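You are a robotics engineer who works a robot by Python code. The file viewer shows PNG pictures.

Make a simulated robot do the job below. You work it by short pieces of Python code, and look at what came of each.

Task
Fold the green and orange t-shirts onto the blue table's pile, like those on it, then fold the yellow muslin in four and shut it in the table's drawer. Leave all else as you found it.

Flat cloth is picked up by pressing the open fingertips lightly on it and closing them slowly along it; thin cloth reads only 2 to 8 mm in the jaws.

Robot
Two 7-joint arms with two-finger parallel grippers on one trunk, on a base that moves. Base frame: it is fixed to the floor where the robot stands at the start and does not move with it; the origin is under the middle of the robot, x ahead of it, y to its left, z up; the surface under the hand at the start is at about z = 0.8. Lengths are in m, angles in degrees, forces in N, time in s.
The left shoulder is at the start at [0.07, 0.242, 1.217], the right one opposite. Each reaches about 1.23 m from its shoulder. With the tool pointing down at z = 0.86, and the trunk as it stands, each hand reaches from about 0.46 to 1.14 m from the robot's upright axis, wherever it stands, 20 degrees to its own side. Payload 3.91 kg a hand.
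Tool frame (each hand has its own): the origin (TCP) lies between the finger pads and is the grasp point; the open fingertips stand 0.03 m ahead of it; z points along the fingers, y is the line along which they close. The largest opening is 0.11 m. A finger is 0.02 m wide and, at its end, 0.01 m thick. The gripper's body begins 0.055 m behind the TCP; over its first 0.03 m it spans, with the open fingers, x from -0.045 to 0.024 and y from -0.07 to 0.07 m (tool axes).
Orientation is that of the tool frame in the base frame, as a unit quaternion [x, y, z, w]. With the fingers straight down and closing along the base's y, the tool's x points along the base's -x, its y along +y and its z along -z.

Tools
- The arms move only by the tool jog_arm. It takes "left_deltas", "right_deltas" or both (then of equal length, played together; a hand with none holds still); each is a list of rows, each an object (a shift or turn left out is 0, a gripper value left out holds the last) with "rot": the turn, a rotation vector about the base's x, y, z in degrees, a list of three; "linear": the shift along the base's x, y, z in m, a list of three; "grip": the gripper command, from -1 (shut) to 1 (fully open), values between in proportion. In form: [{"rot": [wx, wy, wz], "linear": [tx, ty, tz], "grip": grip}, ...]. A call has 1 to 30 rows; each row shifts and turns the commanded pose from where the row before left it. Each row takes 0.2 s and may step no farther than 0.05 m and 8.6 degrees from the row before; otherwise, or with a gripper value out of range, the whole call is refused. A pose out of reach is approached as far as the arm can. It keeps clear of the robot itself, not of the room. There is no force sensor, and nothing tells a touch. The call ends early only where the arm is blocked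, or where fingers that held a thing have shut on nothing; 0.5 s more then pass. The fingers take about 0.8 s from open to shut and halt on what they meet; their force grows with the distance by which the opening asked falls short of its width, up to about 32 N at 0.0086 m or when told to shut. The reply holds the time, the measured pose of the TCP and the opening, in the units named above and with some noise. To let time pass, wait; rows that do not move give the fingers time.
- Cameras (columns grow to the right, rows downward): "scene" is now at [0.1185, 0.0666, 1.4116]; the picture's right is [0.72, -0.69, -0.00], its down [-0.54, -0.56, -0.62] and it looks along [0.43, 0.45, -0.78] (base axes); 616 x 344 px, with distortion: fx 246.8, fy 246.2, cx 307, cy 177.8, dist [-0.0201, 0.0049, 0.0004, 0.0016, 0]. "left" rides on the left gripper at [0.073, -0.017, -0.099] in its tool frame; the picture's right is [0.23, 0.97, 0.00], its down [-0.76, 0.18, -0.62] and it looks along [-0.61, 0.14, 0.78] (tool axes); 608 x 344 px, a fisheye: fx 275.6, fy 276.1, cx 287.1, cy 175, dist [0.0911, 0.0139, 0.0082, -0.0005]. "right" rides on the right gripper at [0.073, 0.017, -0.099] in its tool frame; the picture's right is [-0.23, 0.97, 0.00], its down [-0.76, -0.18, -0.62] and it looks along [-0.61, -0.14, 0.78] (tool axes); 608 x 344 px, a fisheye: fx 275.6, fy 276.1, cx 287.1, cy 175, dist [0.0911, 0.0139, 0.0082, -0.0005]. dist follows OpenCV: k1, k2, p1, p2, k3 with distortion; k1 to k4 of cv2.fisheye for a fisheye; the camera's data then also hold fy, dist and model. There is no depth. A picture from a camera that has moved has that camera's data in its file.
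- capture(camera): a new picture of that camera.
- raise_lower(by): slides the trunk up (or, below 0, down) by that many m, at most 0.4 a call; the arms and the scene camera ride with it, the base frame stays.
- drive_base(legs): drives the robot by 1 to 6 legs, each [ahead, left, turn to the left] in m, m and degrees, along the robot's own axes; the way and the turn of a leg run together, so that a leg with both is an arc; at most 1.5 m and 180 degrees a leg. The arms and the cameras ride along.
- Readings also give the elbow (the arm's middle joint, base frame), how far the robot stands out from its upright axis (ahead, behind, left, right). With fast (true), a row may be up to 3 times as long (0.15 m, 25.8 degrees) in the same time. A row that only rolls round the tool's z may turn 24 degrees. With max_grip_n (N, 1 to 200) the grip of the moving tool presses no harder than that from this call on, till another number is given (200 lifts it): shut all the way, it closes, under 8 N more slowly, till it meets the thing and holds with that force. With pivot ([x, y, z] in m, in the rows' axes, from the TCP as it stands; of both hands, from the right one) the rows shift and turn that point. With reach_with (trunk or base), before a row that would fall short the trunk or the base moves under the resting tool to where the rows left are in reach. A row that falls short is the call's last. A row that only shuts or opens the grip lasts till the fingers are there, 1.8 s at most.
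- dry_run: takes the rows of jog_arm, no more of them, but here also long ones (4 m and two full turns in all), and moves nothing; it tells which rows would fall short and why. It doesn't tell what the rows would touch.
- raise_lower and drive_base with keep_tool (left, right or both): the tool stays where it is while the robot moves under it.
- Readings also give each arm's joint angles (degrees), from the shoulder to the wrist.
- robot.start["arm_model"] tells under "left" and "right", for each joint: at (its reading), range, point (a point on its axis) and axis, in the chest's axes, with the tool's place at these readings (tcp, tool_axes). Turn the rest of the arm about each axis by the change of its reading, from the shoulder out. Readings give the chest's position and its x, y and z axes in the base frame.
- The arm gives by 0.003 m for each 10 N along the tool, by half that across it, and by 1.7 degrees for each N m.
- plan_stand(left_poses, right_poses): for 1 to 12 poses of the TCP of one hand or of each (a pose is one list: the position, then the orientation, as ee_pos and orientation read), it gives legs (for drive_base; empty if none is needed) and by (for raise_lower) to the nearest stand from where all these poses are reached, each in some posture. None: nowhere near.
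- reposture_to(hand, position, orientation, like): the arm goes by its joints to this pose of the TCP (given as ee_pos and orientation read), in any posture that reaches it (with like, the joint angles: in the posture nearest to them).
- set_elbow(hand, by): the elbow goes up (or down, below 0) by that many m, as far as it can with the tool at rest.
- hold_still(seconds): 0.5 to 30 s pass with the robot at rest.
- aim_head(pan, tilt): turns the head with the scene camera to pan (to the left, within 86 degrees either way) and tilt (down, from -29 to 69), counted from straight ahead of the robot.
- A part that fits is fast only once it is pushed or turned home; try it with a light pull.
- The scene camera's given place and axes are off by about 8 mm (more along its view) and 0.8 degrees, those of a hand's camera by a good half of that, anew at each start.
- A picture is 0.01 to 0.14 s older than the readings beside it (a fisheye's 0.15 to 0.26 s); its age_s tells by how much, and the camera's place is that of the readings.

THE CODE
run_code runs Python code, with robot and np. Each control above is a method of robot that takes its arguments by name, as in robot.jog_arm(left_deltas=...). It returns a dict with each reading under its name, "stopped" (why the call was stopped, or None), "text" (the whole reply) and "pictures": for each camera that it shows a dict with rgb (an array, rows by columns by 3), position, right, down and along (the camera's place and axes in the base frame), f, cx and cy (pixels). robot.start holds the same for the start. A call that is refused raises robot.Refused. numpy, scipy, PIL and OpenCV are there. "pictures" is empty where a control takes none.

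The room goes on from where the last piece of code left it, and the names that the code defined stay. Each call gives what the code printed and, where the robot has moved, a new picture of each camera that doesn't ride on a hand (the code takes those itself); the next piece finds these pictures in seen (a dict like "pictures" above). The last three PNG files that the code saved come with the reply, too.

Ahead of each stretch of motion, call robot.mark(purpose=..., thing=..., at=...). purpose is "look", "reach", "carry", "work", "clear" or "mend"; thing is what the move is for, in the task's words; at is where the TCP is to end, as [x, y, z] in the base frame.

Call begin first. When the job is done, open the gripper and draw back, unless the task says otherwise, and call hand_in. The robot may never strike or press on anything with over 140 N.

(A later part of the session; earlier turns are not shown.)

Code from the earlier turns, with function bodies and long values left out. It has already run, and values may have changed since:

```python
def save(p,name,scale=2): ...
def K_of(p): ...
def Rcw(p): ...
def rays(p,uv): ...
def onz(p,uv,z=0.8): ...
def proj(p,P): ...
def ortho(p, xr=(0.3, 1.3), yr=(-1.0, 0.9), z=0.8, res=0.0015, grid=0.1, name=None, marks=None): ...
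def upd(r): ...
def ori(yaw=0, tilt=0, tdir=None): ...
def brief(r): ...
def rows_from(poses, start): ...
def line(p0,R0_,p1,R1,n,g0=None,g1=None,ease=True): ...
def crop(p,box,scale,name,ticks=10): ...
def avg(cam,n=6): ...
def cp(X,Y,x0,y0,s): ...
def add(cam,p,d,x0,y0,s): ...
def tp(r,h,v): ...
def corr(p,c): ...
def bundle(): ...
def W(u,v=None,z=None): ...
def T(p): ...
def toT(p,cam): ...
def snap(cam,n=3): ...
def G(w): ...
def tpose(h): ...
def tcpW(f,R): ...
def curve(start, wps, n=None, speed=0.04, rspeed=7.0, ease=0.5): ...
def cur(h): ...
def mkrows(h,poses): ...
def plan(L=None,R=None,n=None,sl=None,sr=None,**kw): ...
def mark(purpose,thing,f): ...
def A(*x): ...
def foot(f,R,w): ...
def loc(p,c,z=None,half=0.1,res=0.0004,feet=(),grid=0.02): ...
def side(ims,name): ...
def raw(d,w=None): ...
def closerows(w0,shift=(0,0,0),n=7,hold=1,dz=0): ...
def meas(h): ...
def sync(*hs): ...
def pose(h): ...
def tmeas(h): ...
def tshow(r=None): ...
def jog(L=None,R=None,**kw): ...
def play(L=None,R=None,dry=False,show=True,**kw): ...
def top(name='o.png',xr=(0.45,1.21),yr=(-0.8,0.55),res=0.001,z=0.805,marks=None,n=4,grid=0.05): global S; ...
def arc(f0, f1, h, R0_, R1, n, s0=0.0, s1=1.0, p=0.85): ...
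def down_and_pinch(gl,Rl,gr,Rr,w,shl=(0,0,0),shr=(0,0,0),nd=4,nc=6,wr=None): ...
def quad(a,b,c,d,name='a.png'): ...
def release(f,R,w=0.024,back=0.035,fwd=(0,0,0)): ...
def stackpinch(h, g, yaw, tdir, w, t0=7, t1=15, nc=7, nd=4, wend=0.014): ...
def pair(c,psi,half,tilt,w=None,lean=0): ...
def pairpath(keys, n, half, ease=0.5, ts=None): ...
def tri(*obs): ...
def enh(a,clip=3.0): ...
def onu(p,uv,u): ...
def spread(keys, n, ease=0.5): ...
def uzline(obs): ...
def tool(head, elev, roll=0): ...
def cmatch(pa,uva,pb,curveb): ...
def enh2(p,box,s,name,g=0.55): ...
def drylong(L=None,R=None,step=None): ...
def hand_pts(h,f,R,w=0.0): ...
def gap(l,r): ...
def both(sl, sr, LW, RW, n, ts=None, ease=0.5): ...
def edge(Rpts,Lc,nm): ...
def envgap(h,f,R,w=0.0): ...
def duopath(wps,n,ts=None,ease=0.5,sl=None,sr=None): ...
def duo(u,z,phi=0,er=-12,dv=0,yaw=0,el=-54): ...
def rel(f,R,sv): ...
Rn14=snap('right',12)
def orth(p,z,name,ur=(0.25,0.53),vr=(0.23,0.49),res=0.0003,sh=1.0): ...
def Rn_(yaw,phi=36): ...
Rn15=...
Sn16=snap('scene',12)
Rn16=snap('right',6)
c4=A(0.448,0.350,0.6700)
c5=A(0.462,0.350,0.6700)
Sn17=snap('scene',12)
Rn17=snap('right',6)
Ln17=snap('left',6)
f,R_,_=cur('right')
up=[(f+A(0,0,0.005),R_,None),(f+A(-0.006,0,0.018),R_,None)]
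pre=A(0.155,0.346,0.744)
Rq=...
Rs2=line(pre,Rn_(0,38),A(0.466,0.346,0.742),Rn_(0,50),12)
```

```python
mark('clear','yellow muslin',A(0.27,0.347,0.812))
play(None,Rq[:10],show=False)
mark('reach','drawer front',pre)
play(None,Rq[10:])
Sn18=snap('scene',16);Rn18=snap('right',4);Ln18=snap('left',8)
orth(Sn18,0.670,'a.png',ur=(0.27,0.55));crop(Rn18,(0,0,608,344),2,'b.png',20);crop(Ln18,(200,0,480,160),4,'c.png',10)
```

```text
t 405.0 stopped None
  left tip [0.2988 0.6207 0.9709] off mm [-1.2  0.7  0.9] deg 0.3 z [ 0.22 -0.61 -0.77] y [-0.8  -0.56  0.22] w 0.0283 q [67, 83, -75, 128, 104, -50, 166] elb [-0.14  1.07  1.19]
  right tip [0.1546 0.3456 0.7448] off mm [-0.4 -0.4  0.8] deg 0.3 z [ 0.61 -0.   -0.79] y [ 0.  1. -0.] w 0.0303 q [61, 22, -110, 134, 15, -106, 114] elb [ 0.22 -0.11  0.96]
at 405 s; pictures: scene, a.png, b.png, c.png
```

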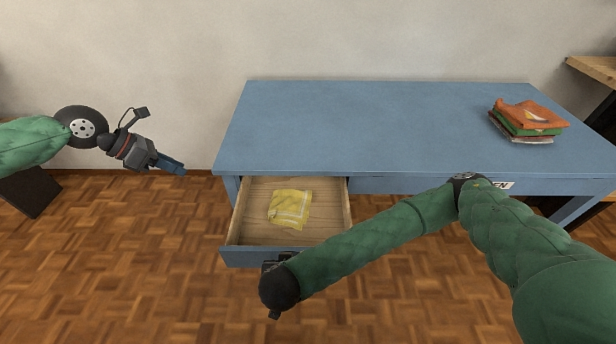

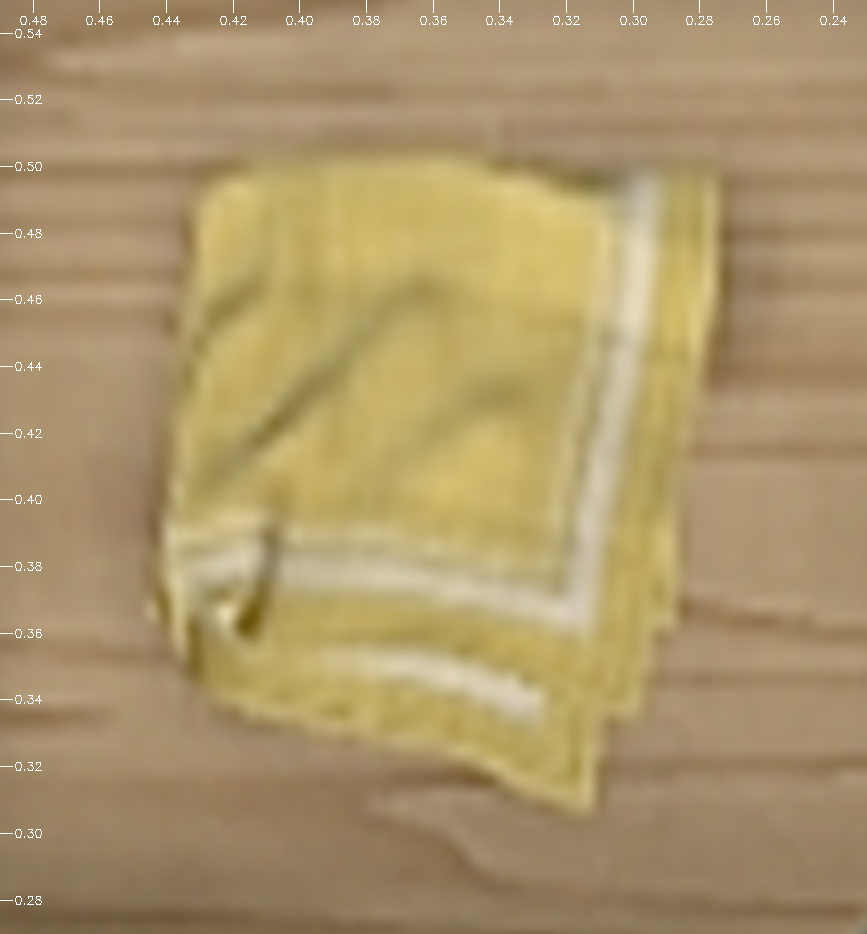

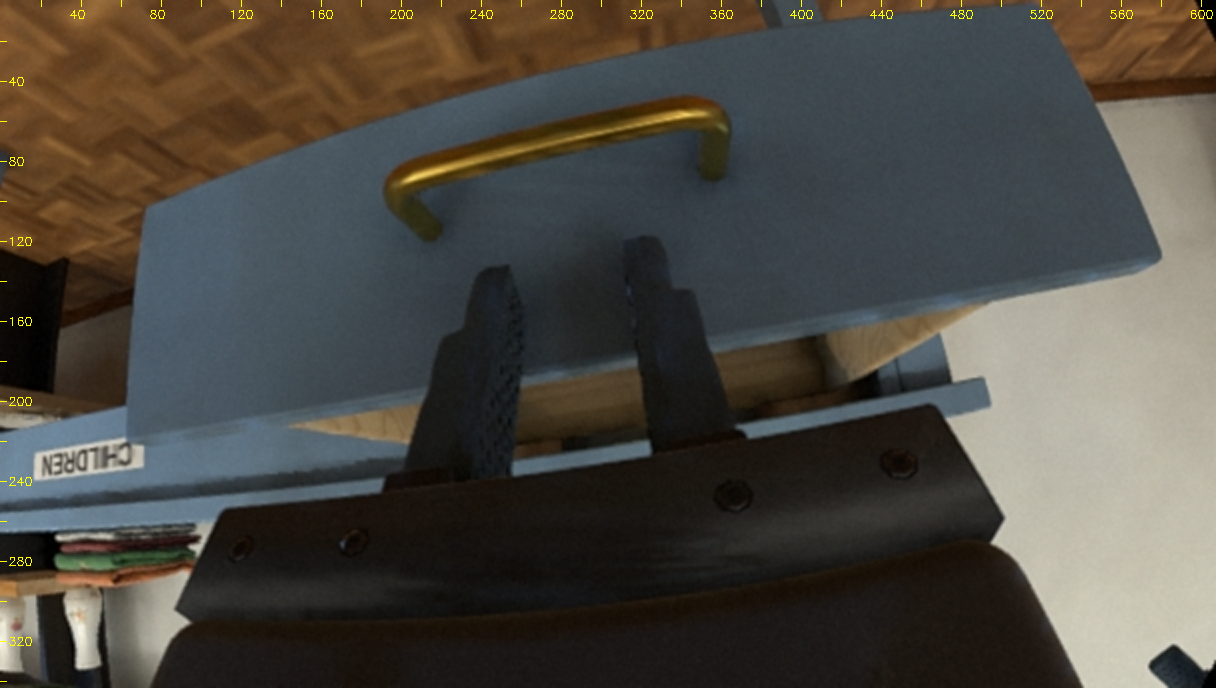

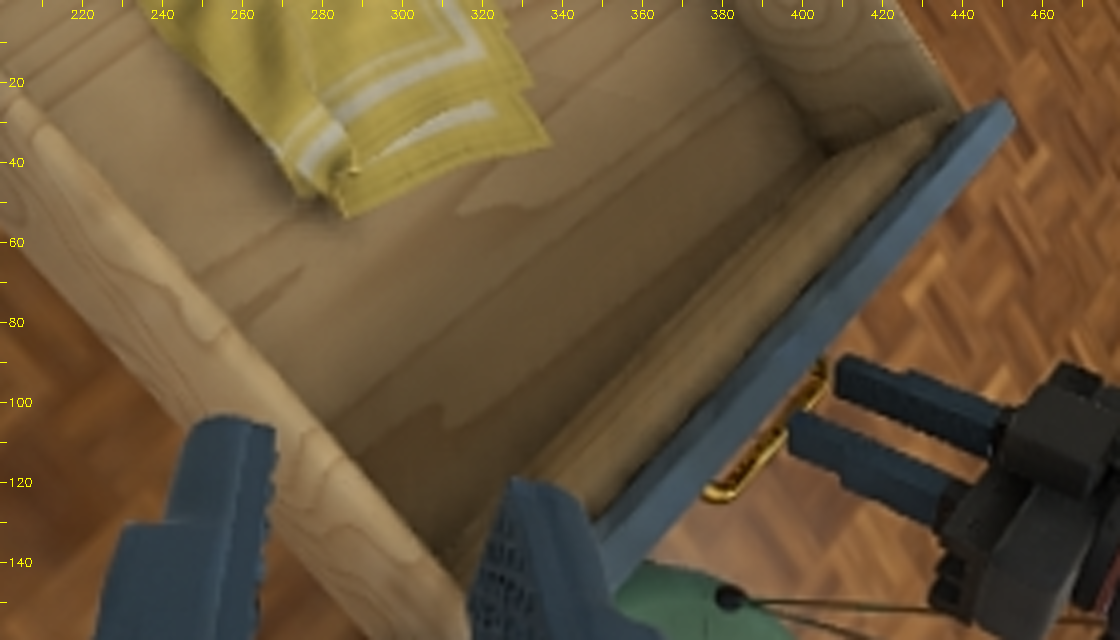

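```python
us=np.r_[0.165,0.174,0.186,0.203,0.226,0.253,0.283,0.314,0.345,0.374,0.400,0.422,0.440,0.453,0.462,0.468]
Rs2=[(A(u,0.346,0.744),Rn_(0,38+12*(u-0.155)/0.313),None) for u in us]
if play(None,Rs2,dry=True):
    mark('work','drawer, push shut',Rs2[-1][0])
    play(None,Rs2)
    Sn19=snap('scene',12);Rn19=snap('right',6);Ln19=snap('left',8)
    crop(Sn19,(200,150,400,240),5,'a.png',10);crop(Rn19,(0,0,608,344),2,'b.png',20);enh2(Ln19,(80,0,300,130),5,'c.png',0.8)
```

```text
dry 16 every row is in reach
t 408.4 stopped None
  left tip [0.2988 0.6207 0.9709] off mm [-1.2  0.7  0.9] deg 0.3 z [ 0.22 -0.61 -0.77] y [-0.8  -0.56  0.22] w 0.0283 q [67, 83, -75, 128, 104, -50, 166] elb [-0.14  1.07  1.19]
  right tip [0.4662 0.3459 0.7442] off mm [-1.8 -0.1  0.2] deg 0.3 z [ 0.76 -0.   -0.65] y [-0.  1. -0.] w 0.0303 q [71, 24, -106, 107, 14, -79, 102] elb [ 0.25 -0.13  1.05]
at 408 s; pictures: scene, a.png, b.png, c.png
```

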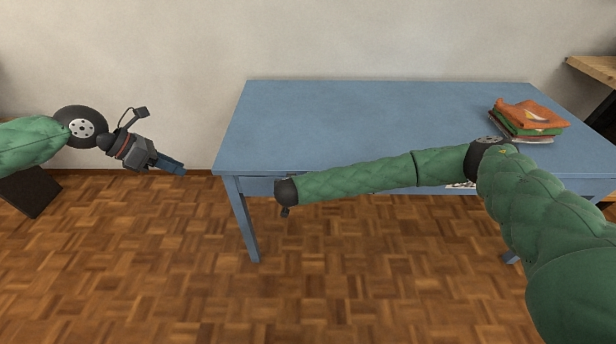

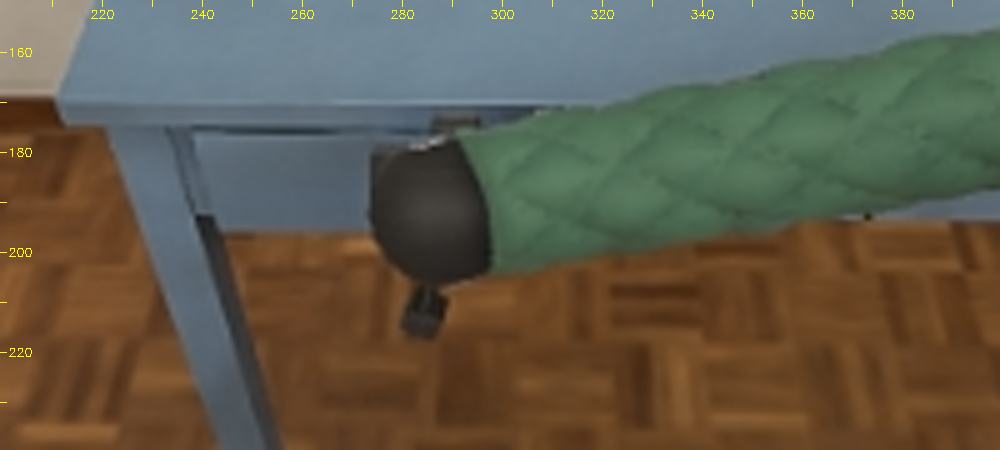

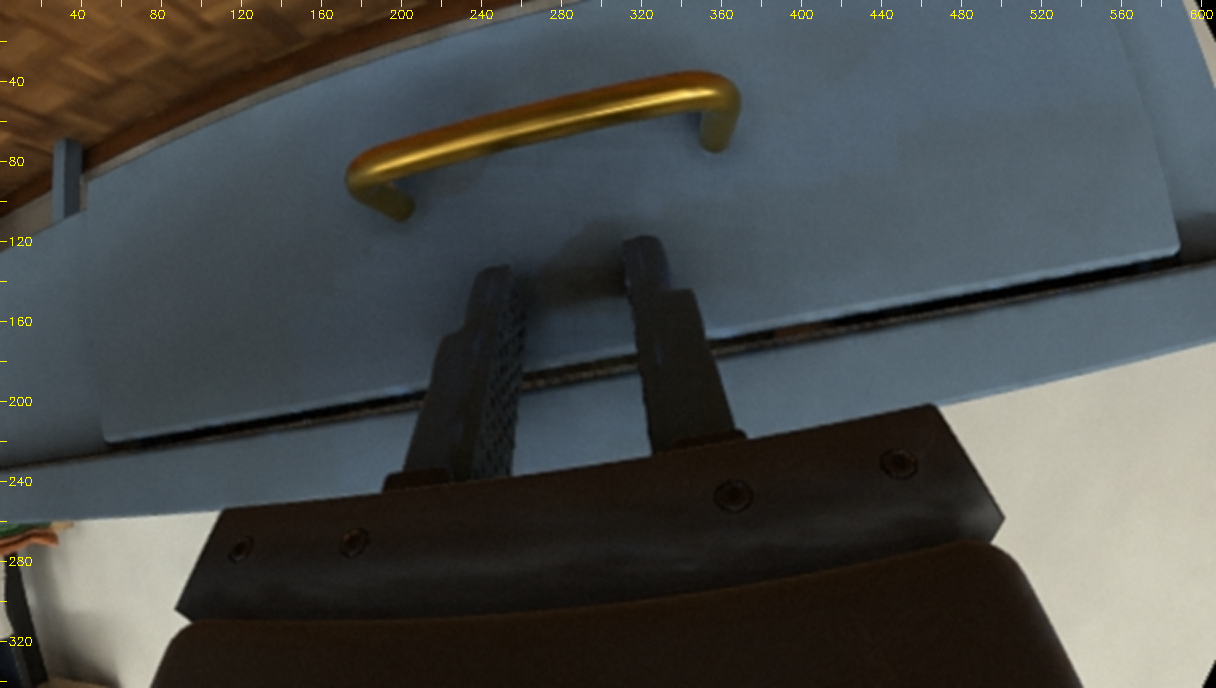

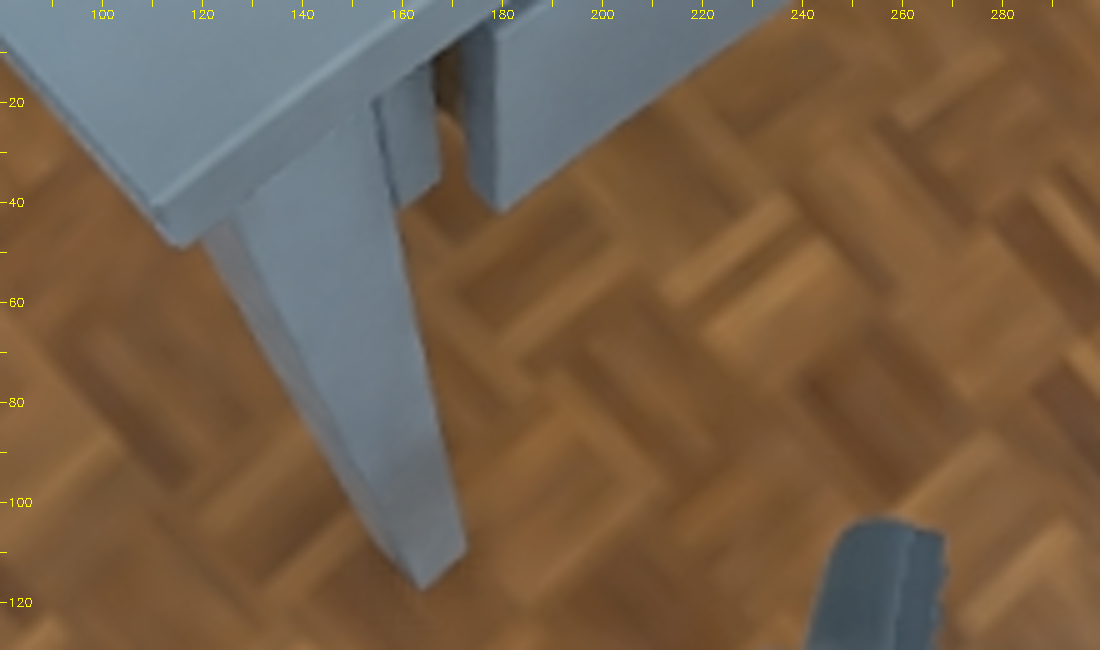

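```python
Rp50=Rn_(0,50)
play(None,[(A(0.472,0.346,0.744),Rp50,None),(A(0.4755,0.346,0.744),Rp50,None)])
Ln20=snap('left',8);Rn20=snap('right',6)
enh2(Ln20,(80,0,300,130),5,'c.png',0.8);crop(Rn20,(0,0,608,344),2,'b.png',20)
```

```text
t 409.0 stopped None
  left tip [0.2978 0.6205 0.9714] off mm [-2.2  0.5  1.4] deg 0.4 z [ 0.22 -0.61 -0.77] y [-0.8  -0.56  0.22] w 0.0283 q [67, 83, -75, 128, 104, -50, 166] elb [-0.14  1.07  1.19]
  right tip [0.4671 0.3459 0.7442] off mm [-8.4 -0.1  0.2] deg 0.7 z [ 0.76 -0.   -0.65] y [-0.  1. -0.] w 0.0303 q [71, 24, -106, 107, 15, -79, 102] elb [ 0.25 -0.13  1.05]
at 409 s; pictures: scene, c.png, b.png
```

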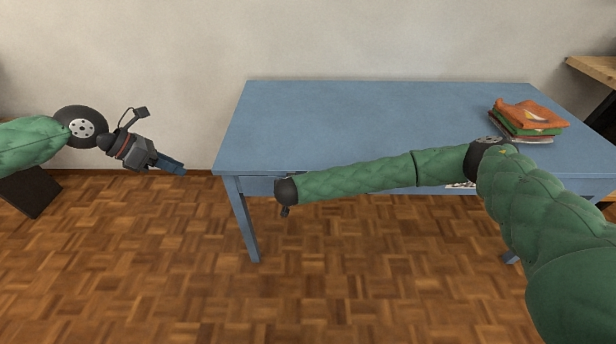

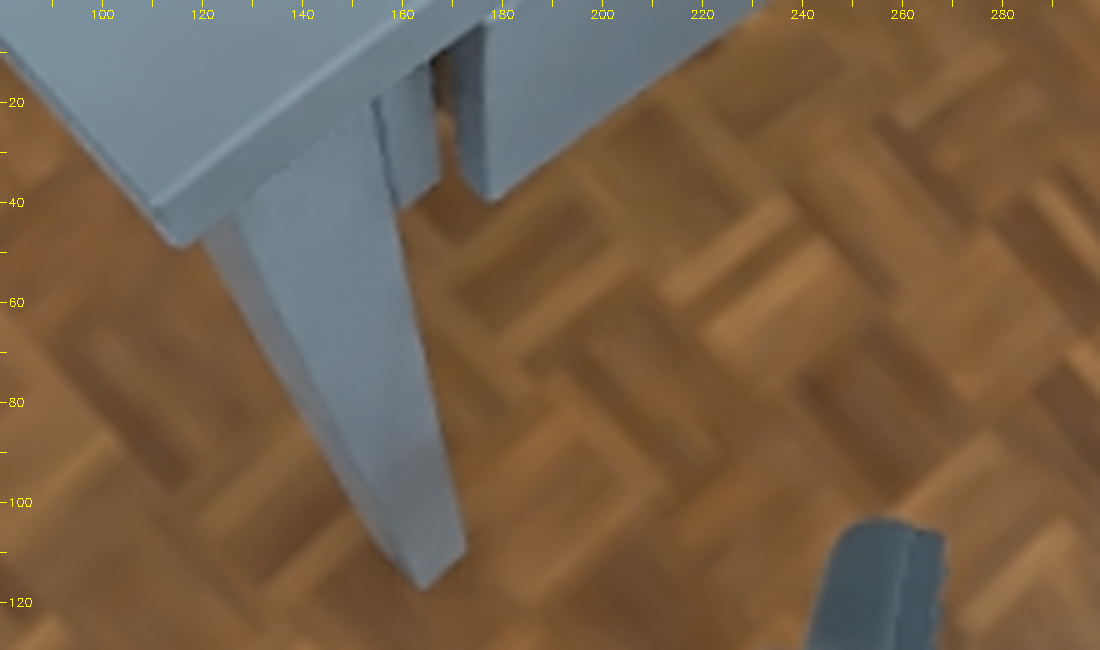

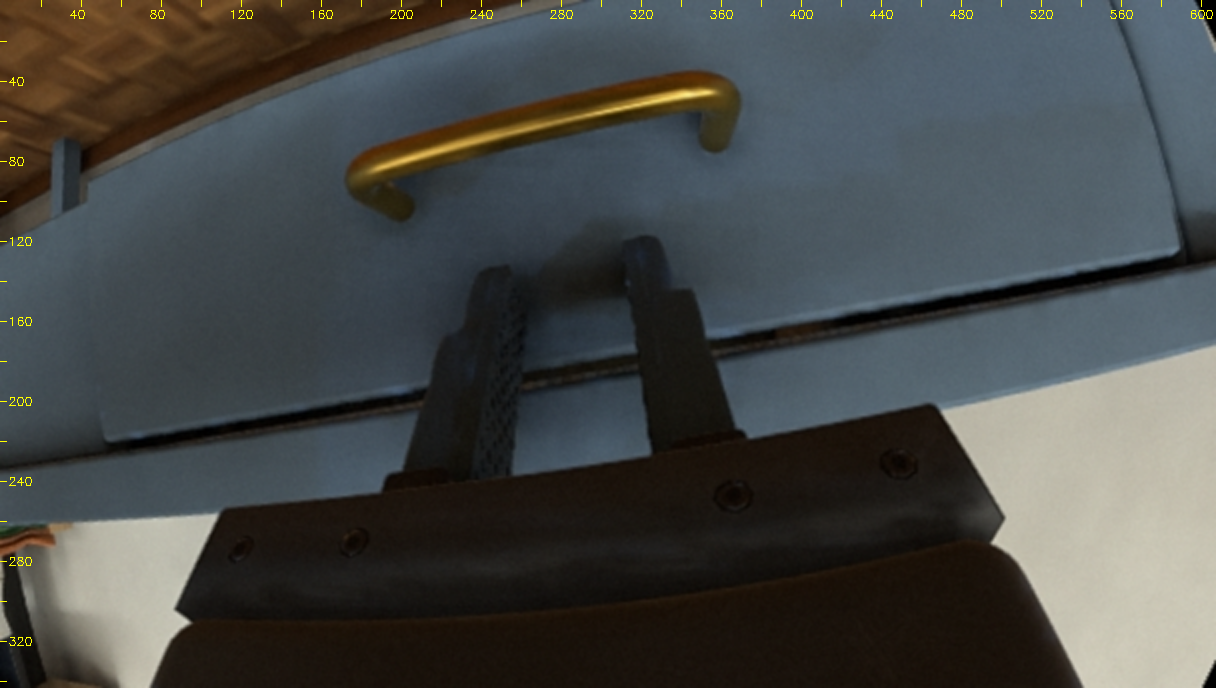

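```python
upd(robot.hold_still(seconds=0.5));tshow()
Rn20=snap('right',6)
print(onu(Rn20,[(357,70),(202,104)],tmeas('right')[0][0]+0.006).round(3))
```

```text
t 409.5 stopped None
  left tip [0.2983 0.6205 0.9709] off mm [-1.7  0.5  0.9] deg 0.3 z [ 0.22 -0.61 -0.77] y [-0.8  -0.56  0.22] w 0.0283 q [67, 83, -75, 128, 104, -50, 166] elb [-0.14  1.07  1.19]
  right tip [0.467  0.346  0.7442] off mm [-8.5 -0.   0.2] deg 0.8 z [ 0.76 -0.   -0.65] y [-0.  1. -0.] w 0.0303 q [71, 24, -106, 107, 15, -79, 102] elb [ 0.25 -0.13  1.05]
[[0.473 0.393 0.711]
 [0.473 0.297 0.711]]
at 410 s; pictures: scene
```

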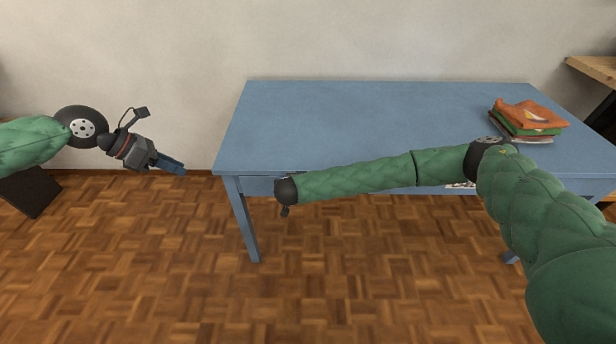

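```python
Rb_=[(A(0.463,0.346,0.744),Rp50,None),(A(0.445,0.346,0.750),Rp50,None)]
Rb_+=curve((Rb_[-1][0],Rp50,0.03),[(A(0.385,0.32,0.80),Rn_(0,45),0.05),(A(0.31,0.10,0.95),Rn_(0,35),0.10)],12)
fl,Rl,wl=cur('left')
Lb_=[(fl,Rl,wl+(0.10-wl)*min(1,(i+1)/8)) for i in range(len(Rb_))]
if play(Lb_,Rb_,dry=True):
    mark('clear','drawer',Rb_[-1][0])
    play(Lb_,Rb_)
    Sn21=snap('scene',16);Ln21=snap('left',6)
    crop(Sn21,(200,150,400,240),5,'a.png',10);crop(Sn21,(460,75,600,165),7,'b.png',10);enh2(Ln21,(80,0,300,130),5,'c.png',0.8)
```

```text
dry 14 every row is in reach
t 413.3 stopped None
  left tip [0.2984 0.6191 0.9718] off mm [-1.6 -0.9  1.8] deg 0.6 z [ 0.21 -0.61 -0.76] y [-0.8  -0.56  0.23] w 0.1002 q [67, 83, -75, 128, 105, -50, 165] elb [-0.14  1.07  1.19]
  right tip [0.3092 0.0991 0.9514] off mm [-0.8 -0.9  1.4] deg 0.1 z [ 0.57  0.   -0.82] y [-0.  1.  0.] w 0.1003 q [85, 60, -98, 142, 44, -82, 88] elb [ 0.08 -0.39  1.19]
at 413 s; pictures: scene, a.png, b.png, c.png
```

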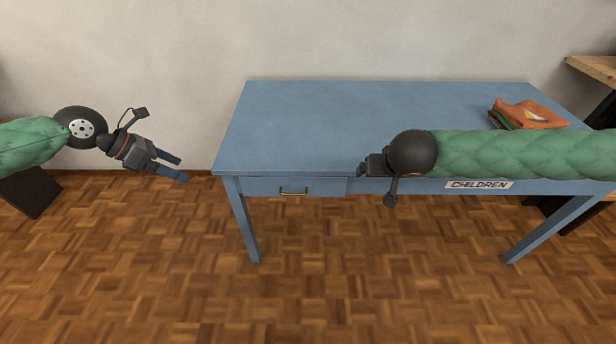

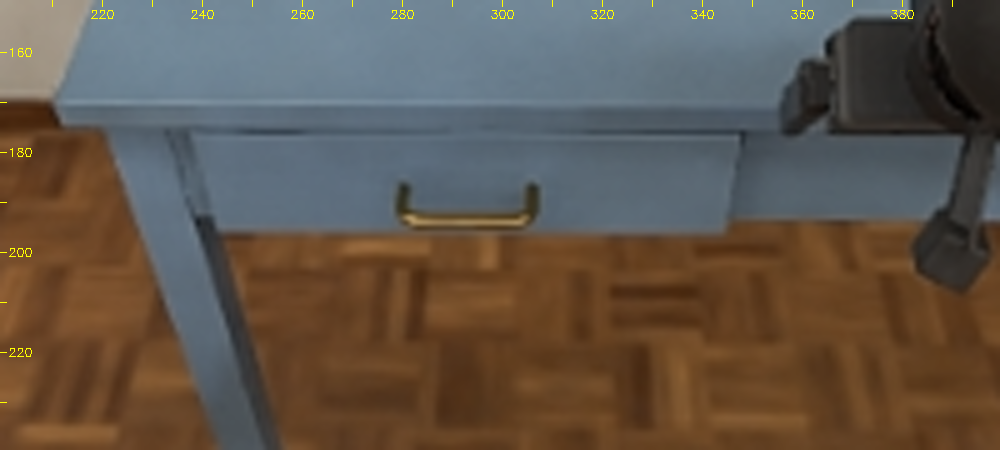

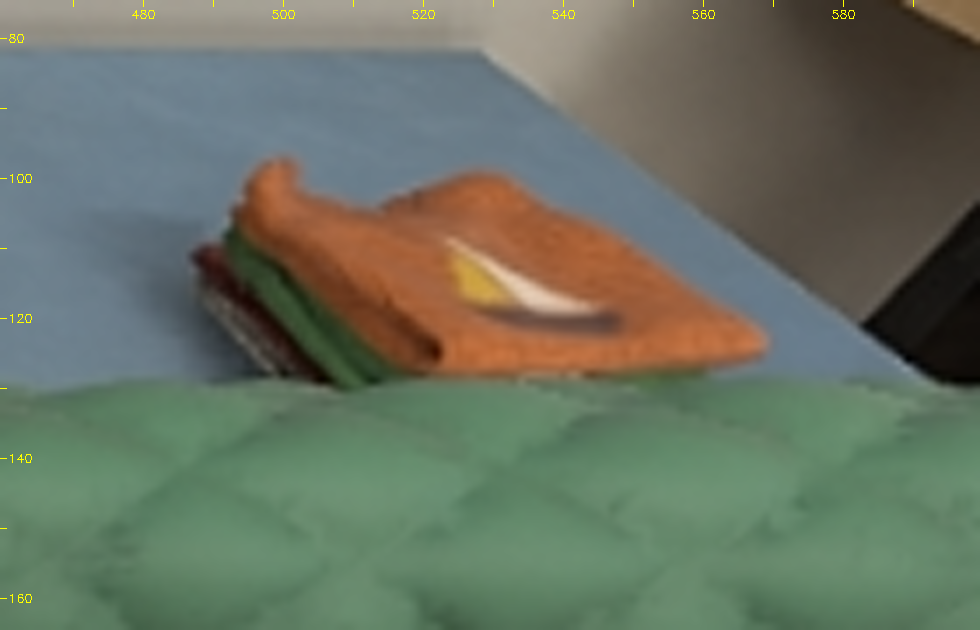

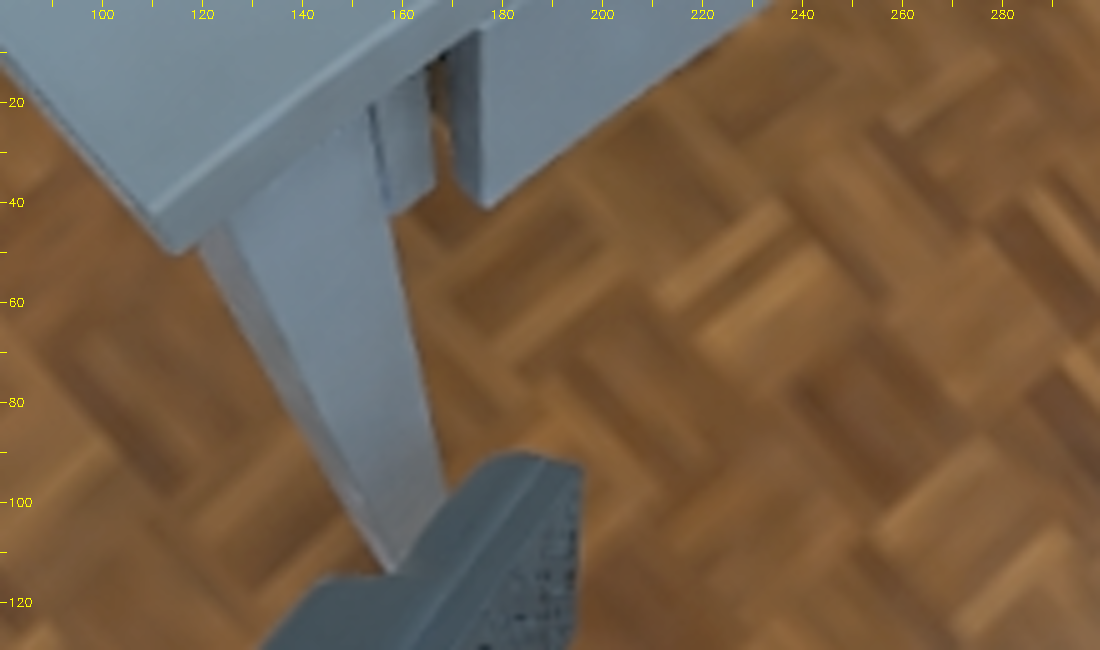

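```python
print('handle bar',onz(Sn21,[(293,193.5)],0.708).round(3),'(shut at the start: u 0.444, v 0.346)')
Rn21=snap('right',6);crop(Rn21,(0,0,608,344),2,'b.png',20)
print(proj(Rn21,[(0.444,0.296,0.708),(0.444,0.396,0.708)]).round(1))
```

```text
handle bar [[0.445 0.344 0.708]] (shut at the start: u 0.444, v 0.346)
[[419.1  -6.5]
 [481.6 -12.5]]
at 413 s; pictures: b.png
```

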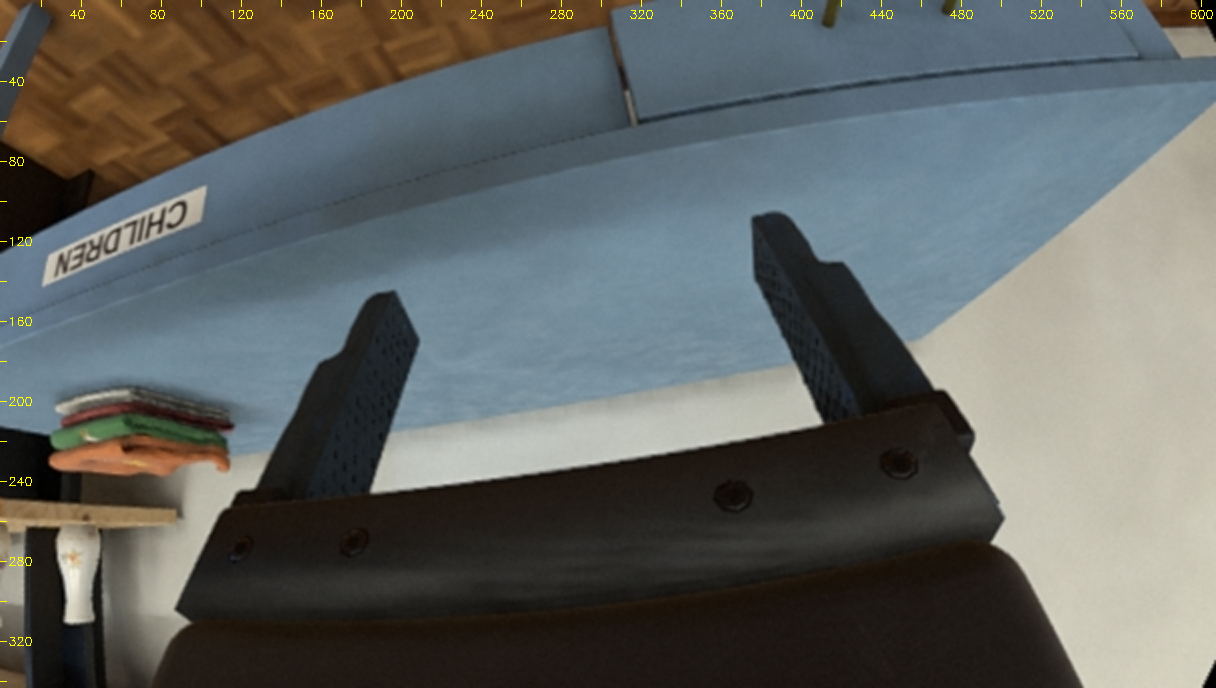

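Request:
hand_in()

```text
Handed in.
```

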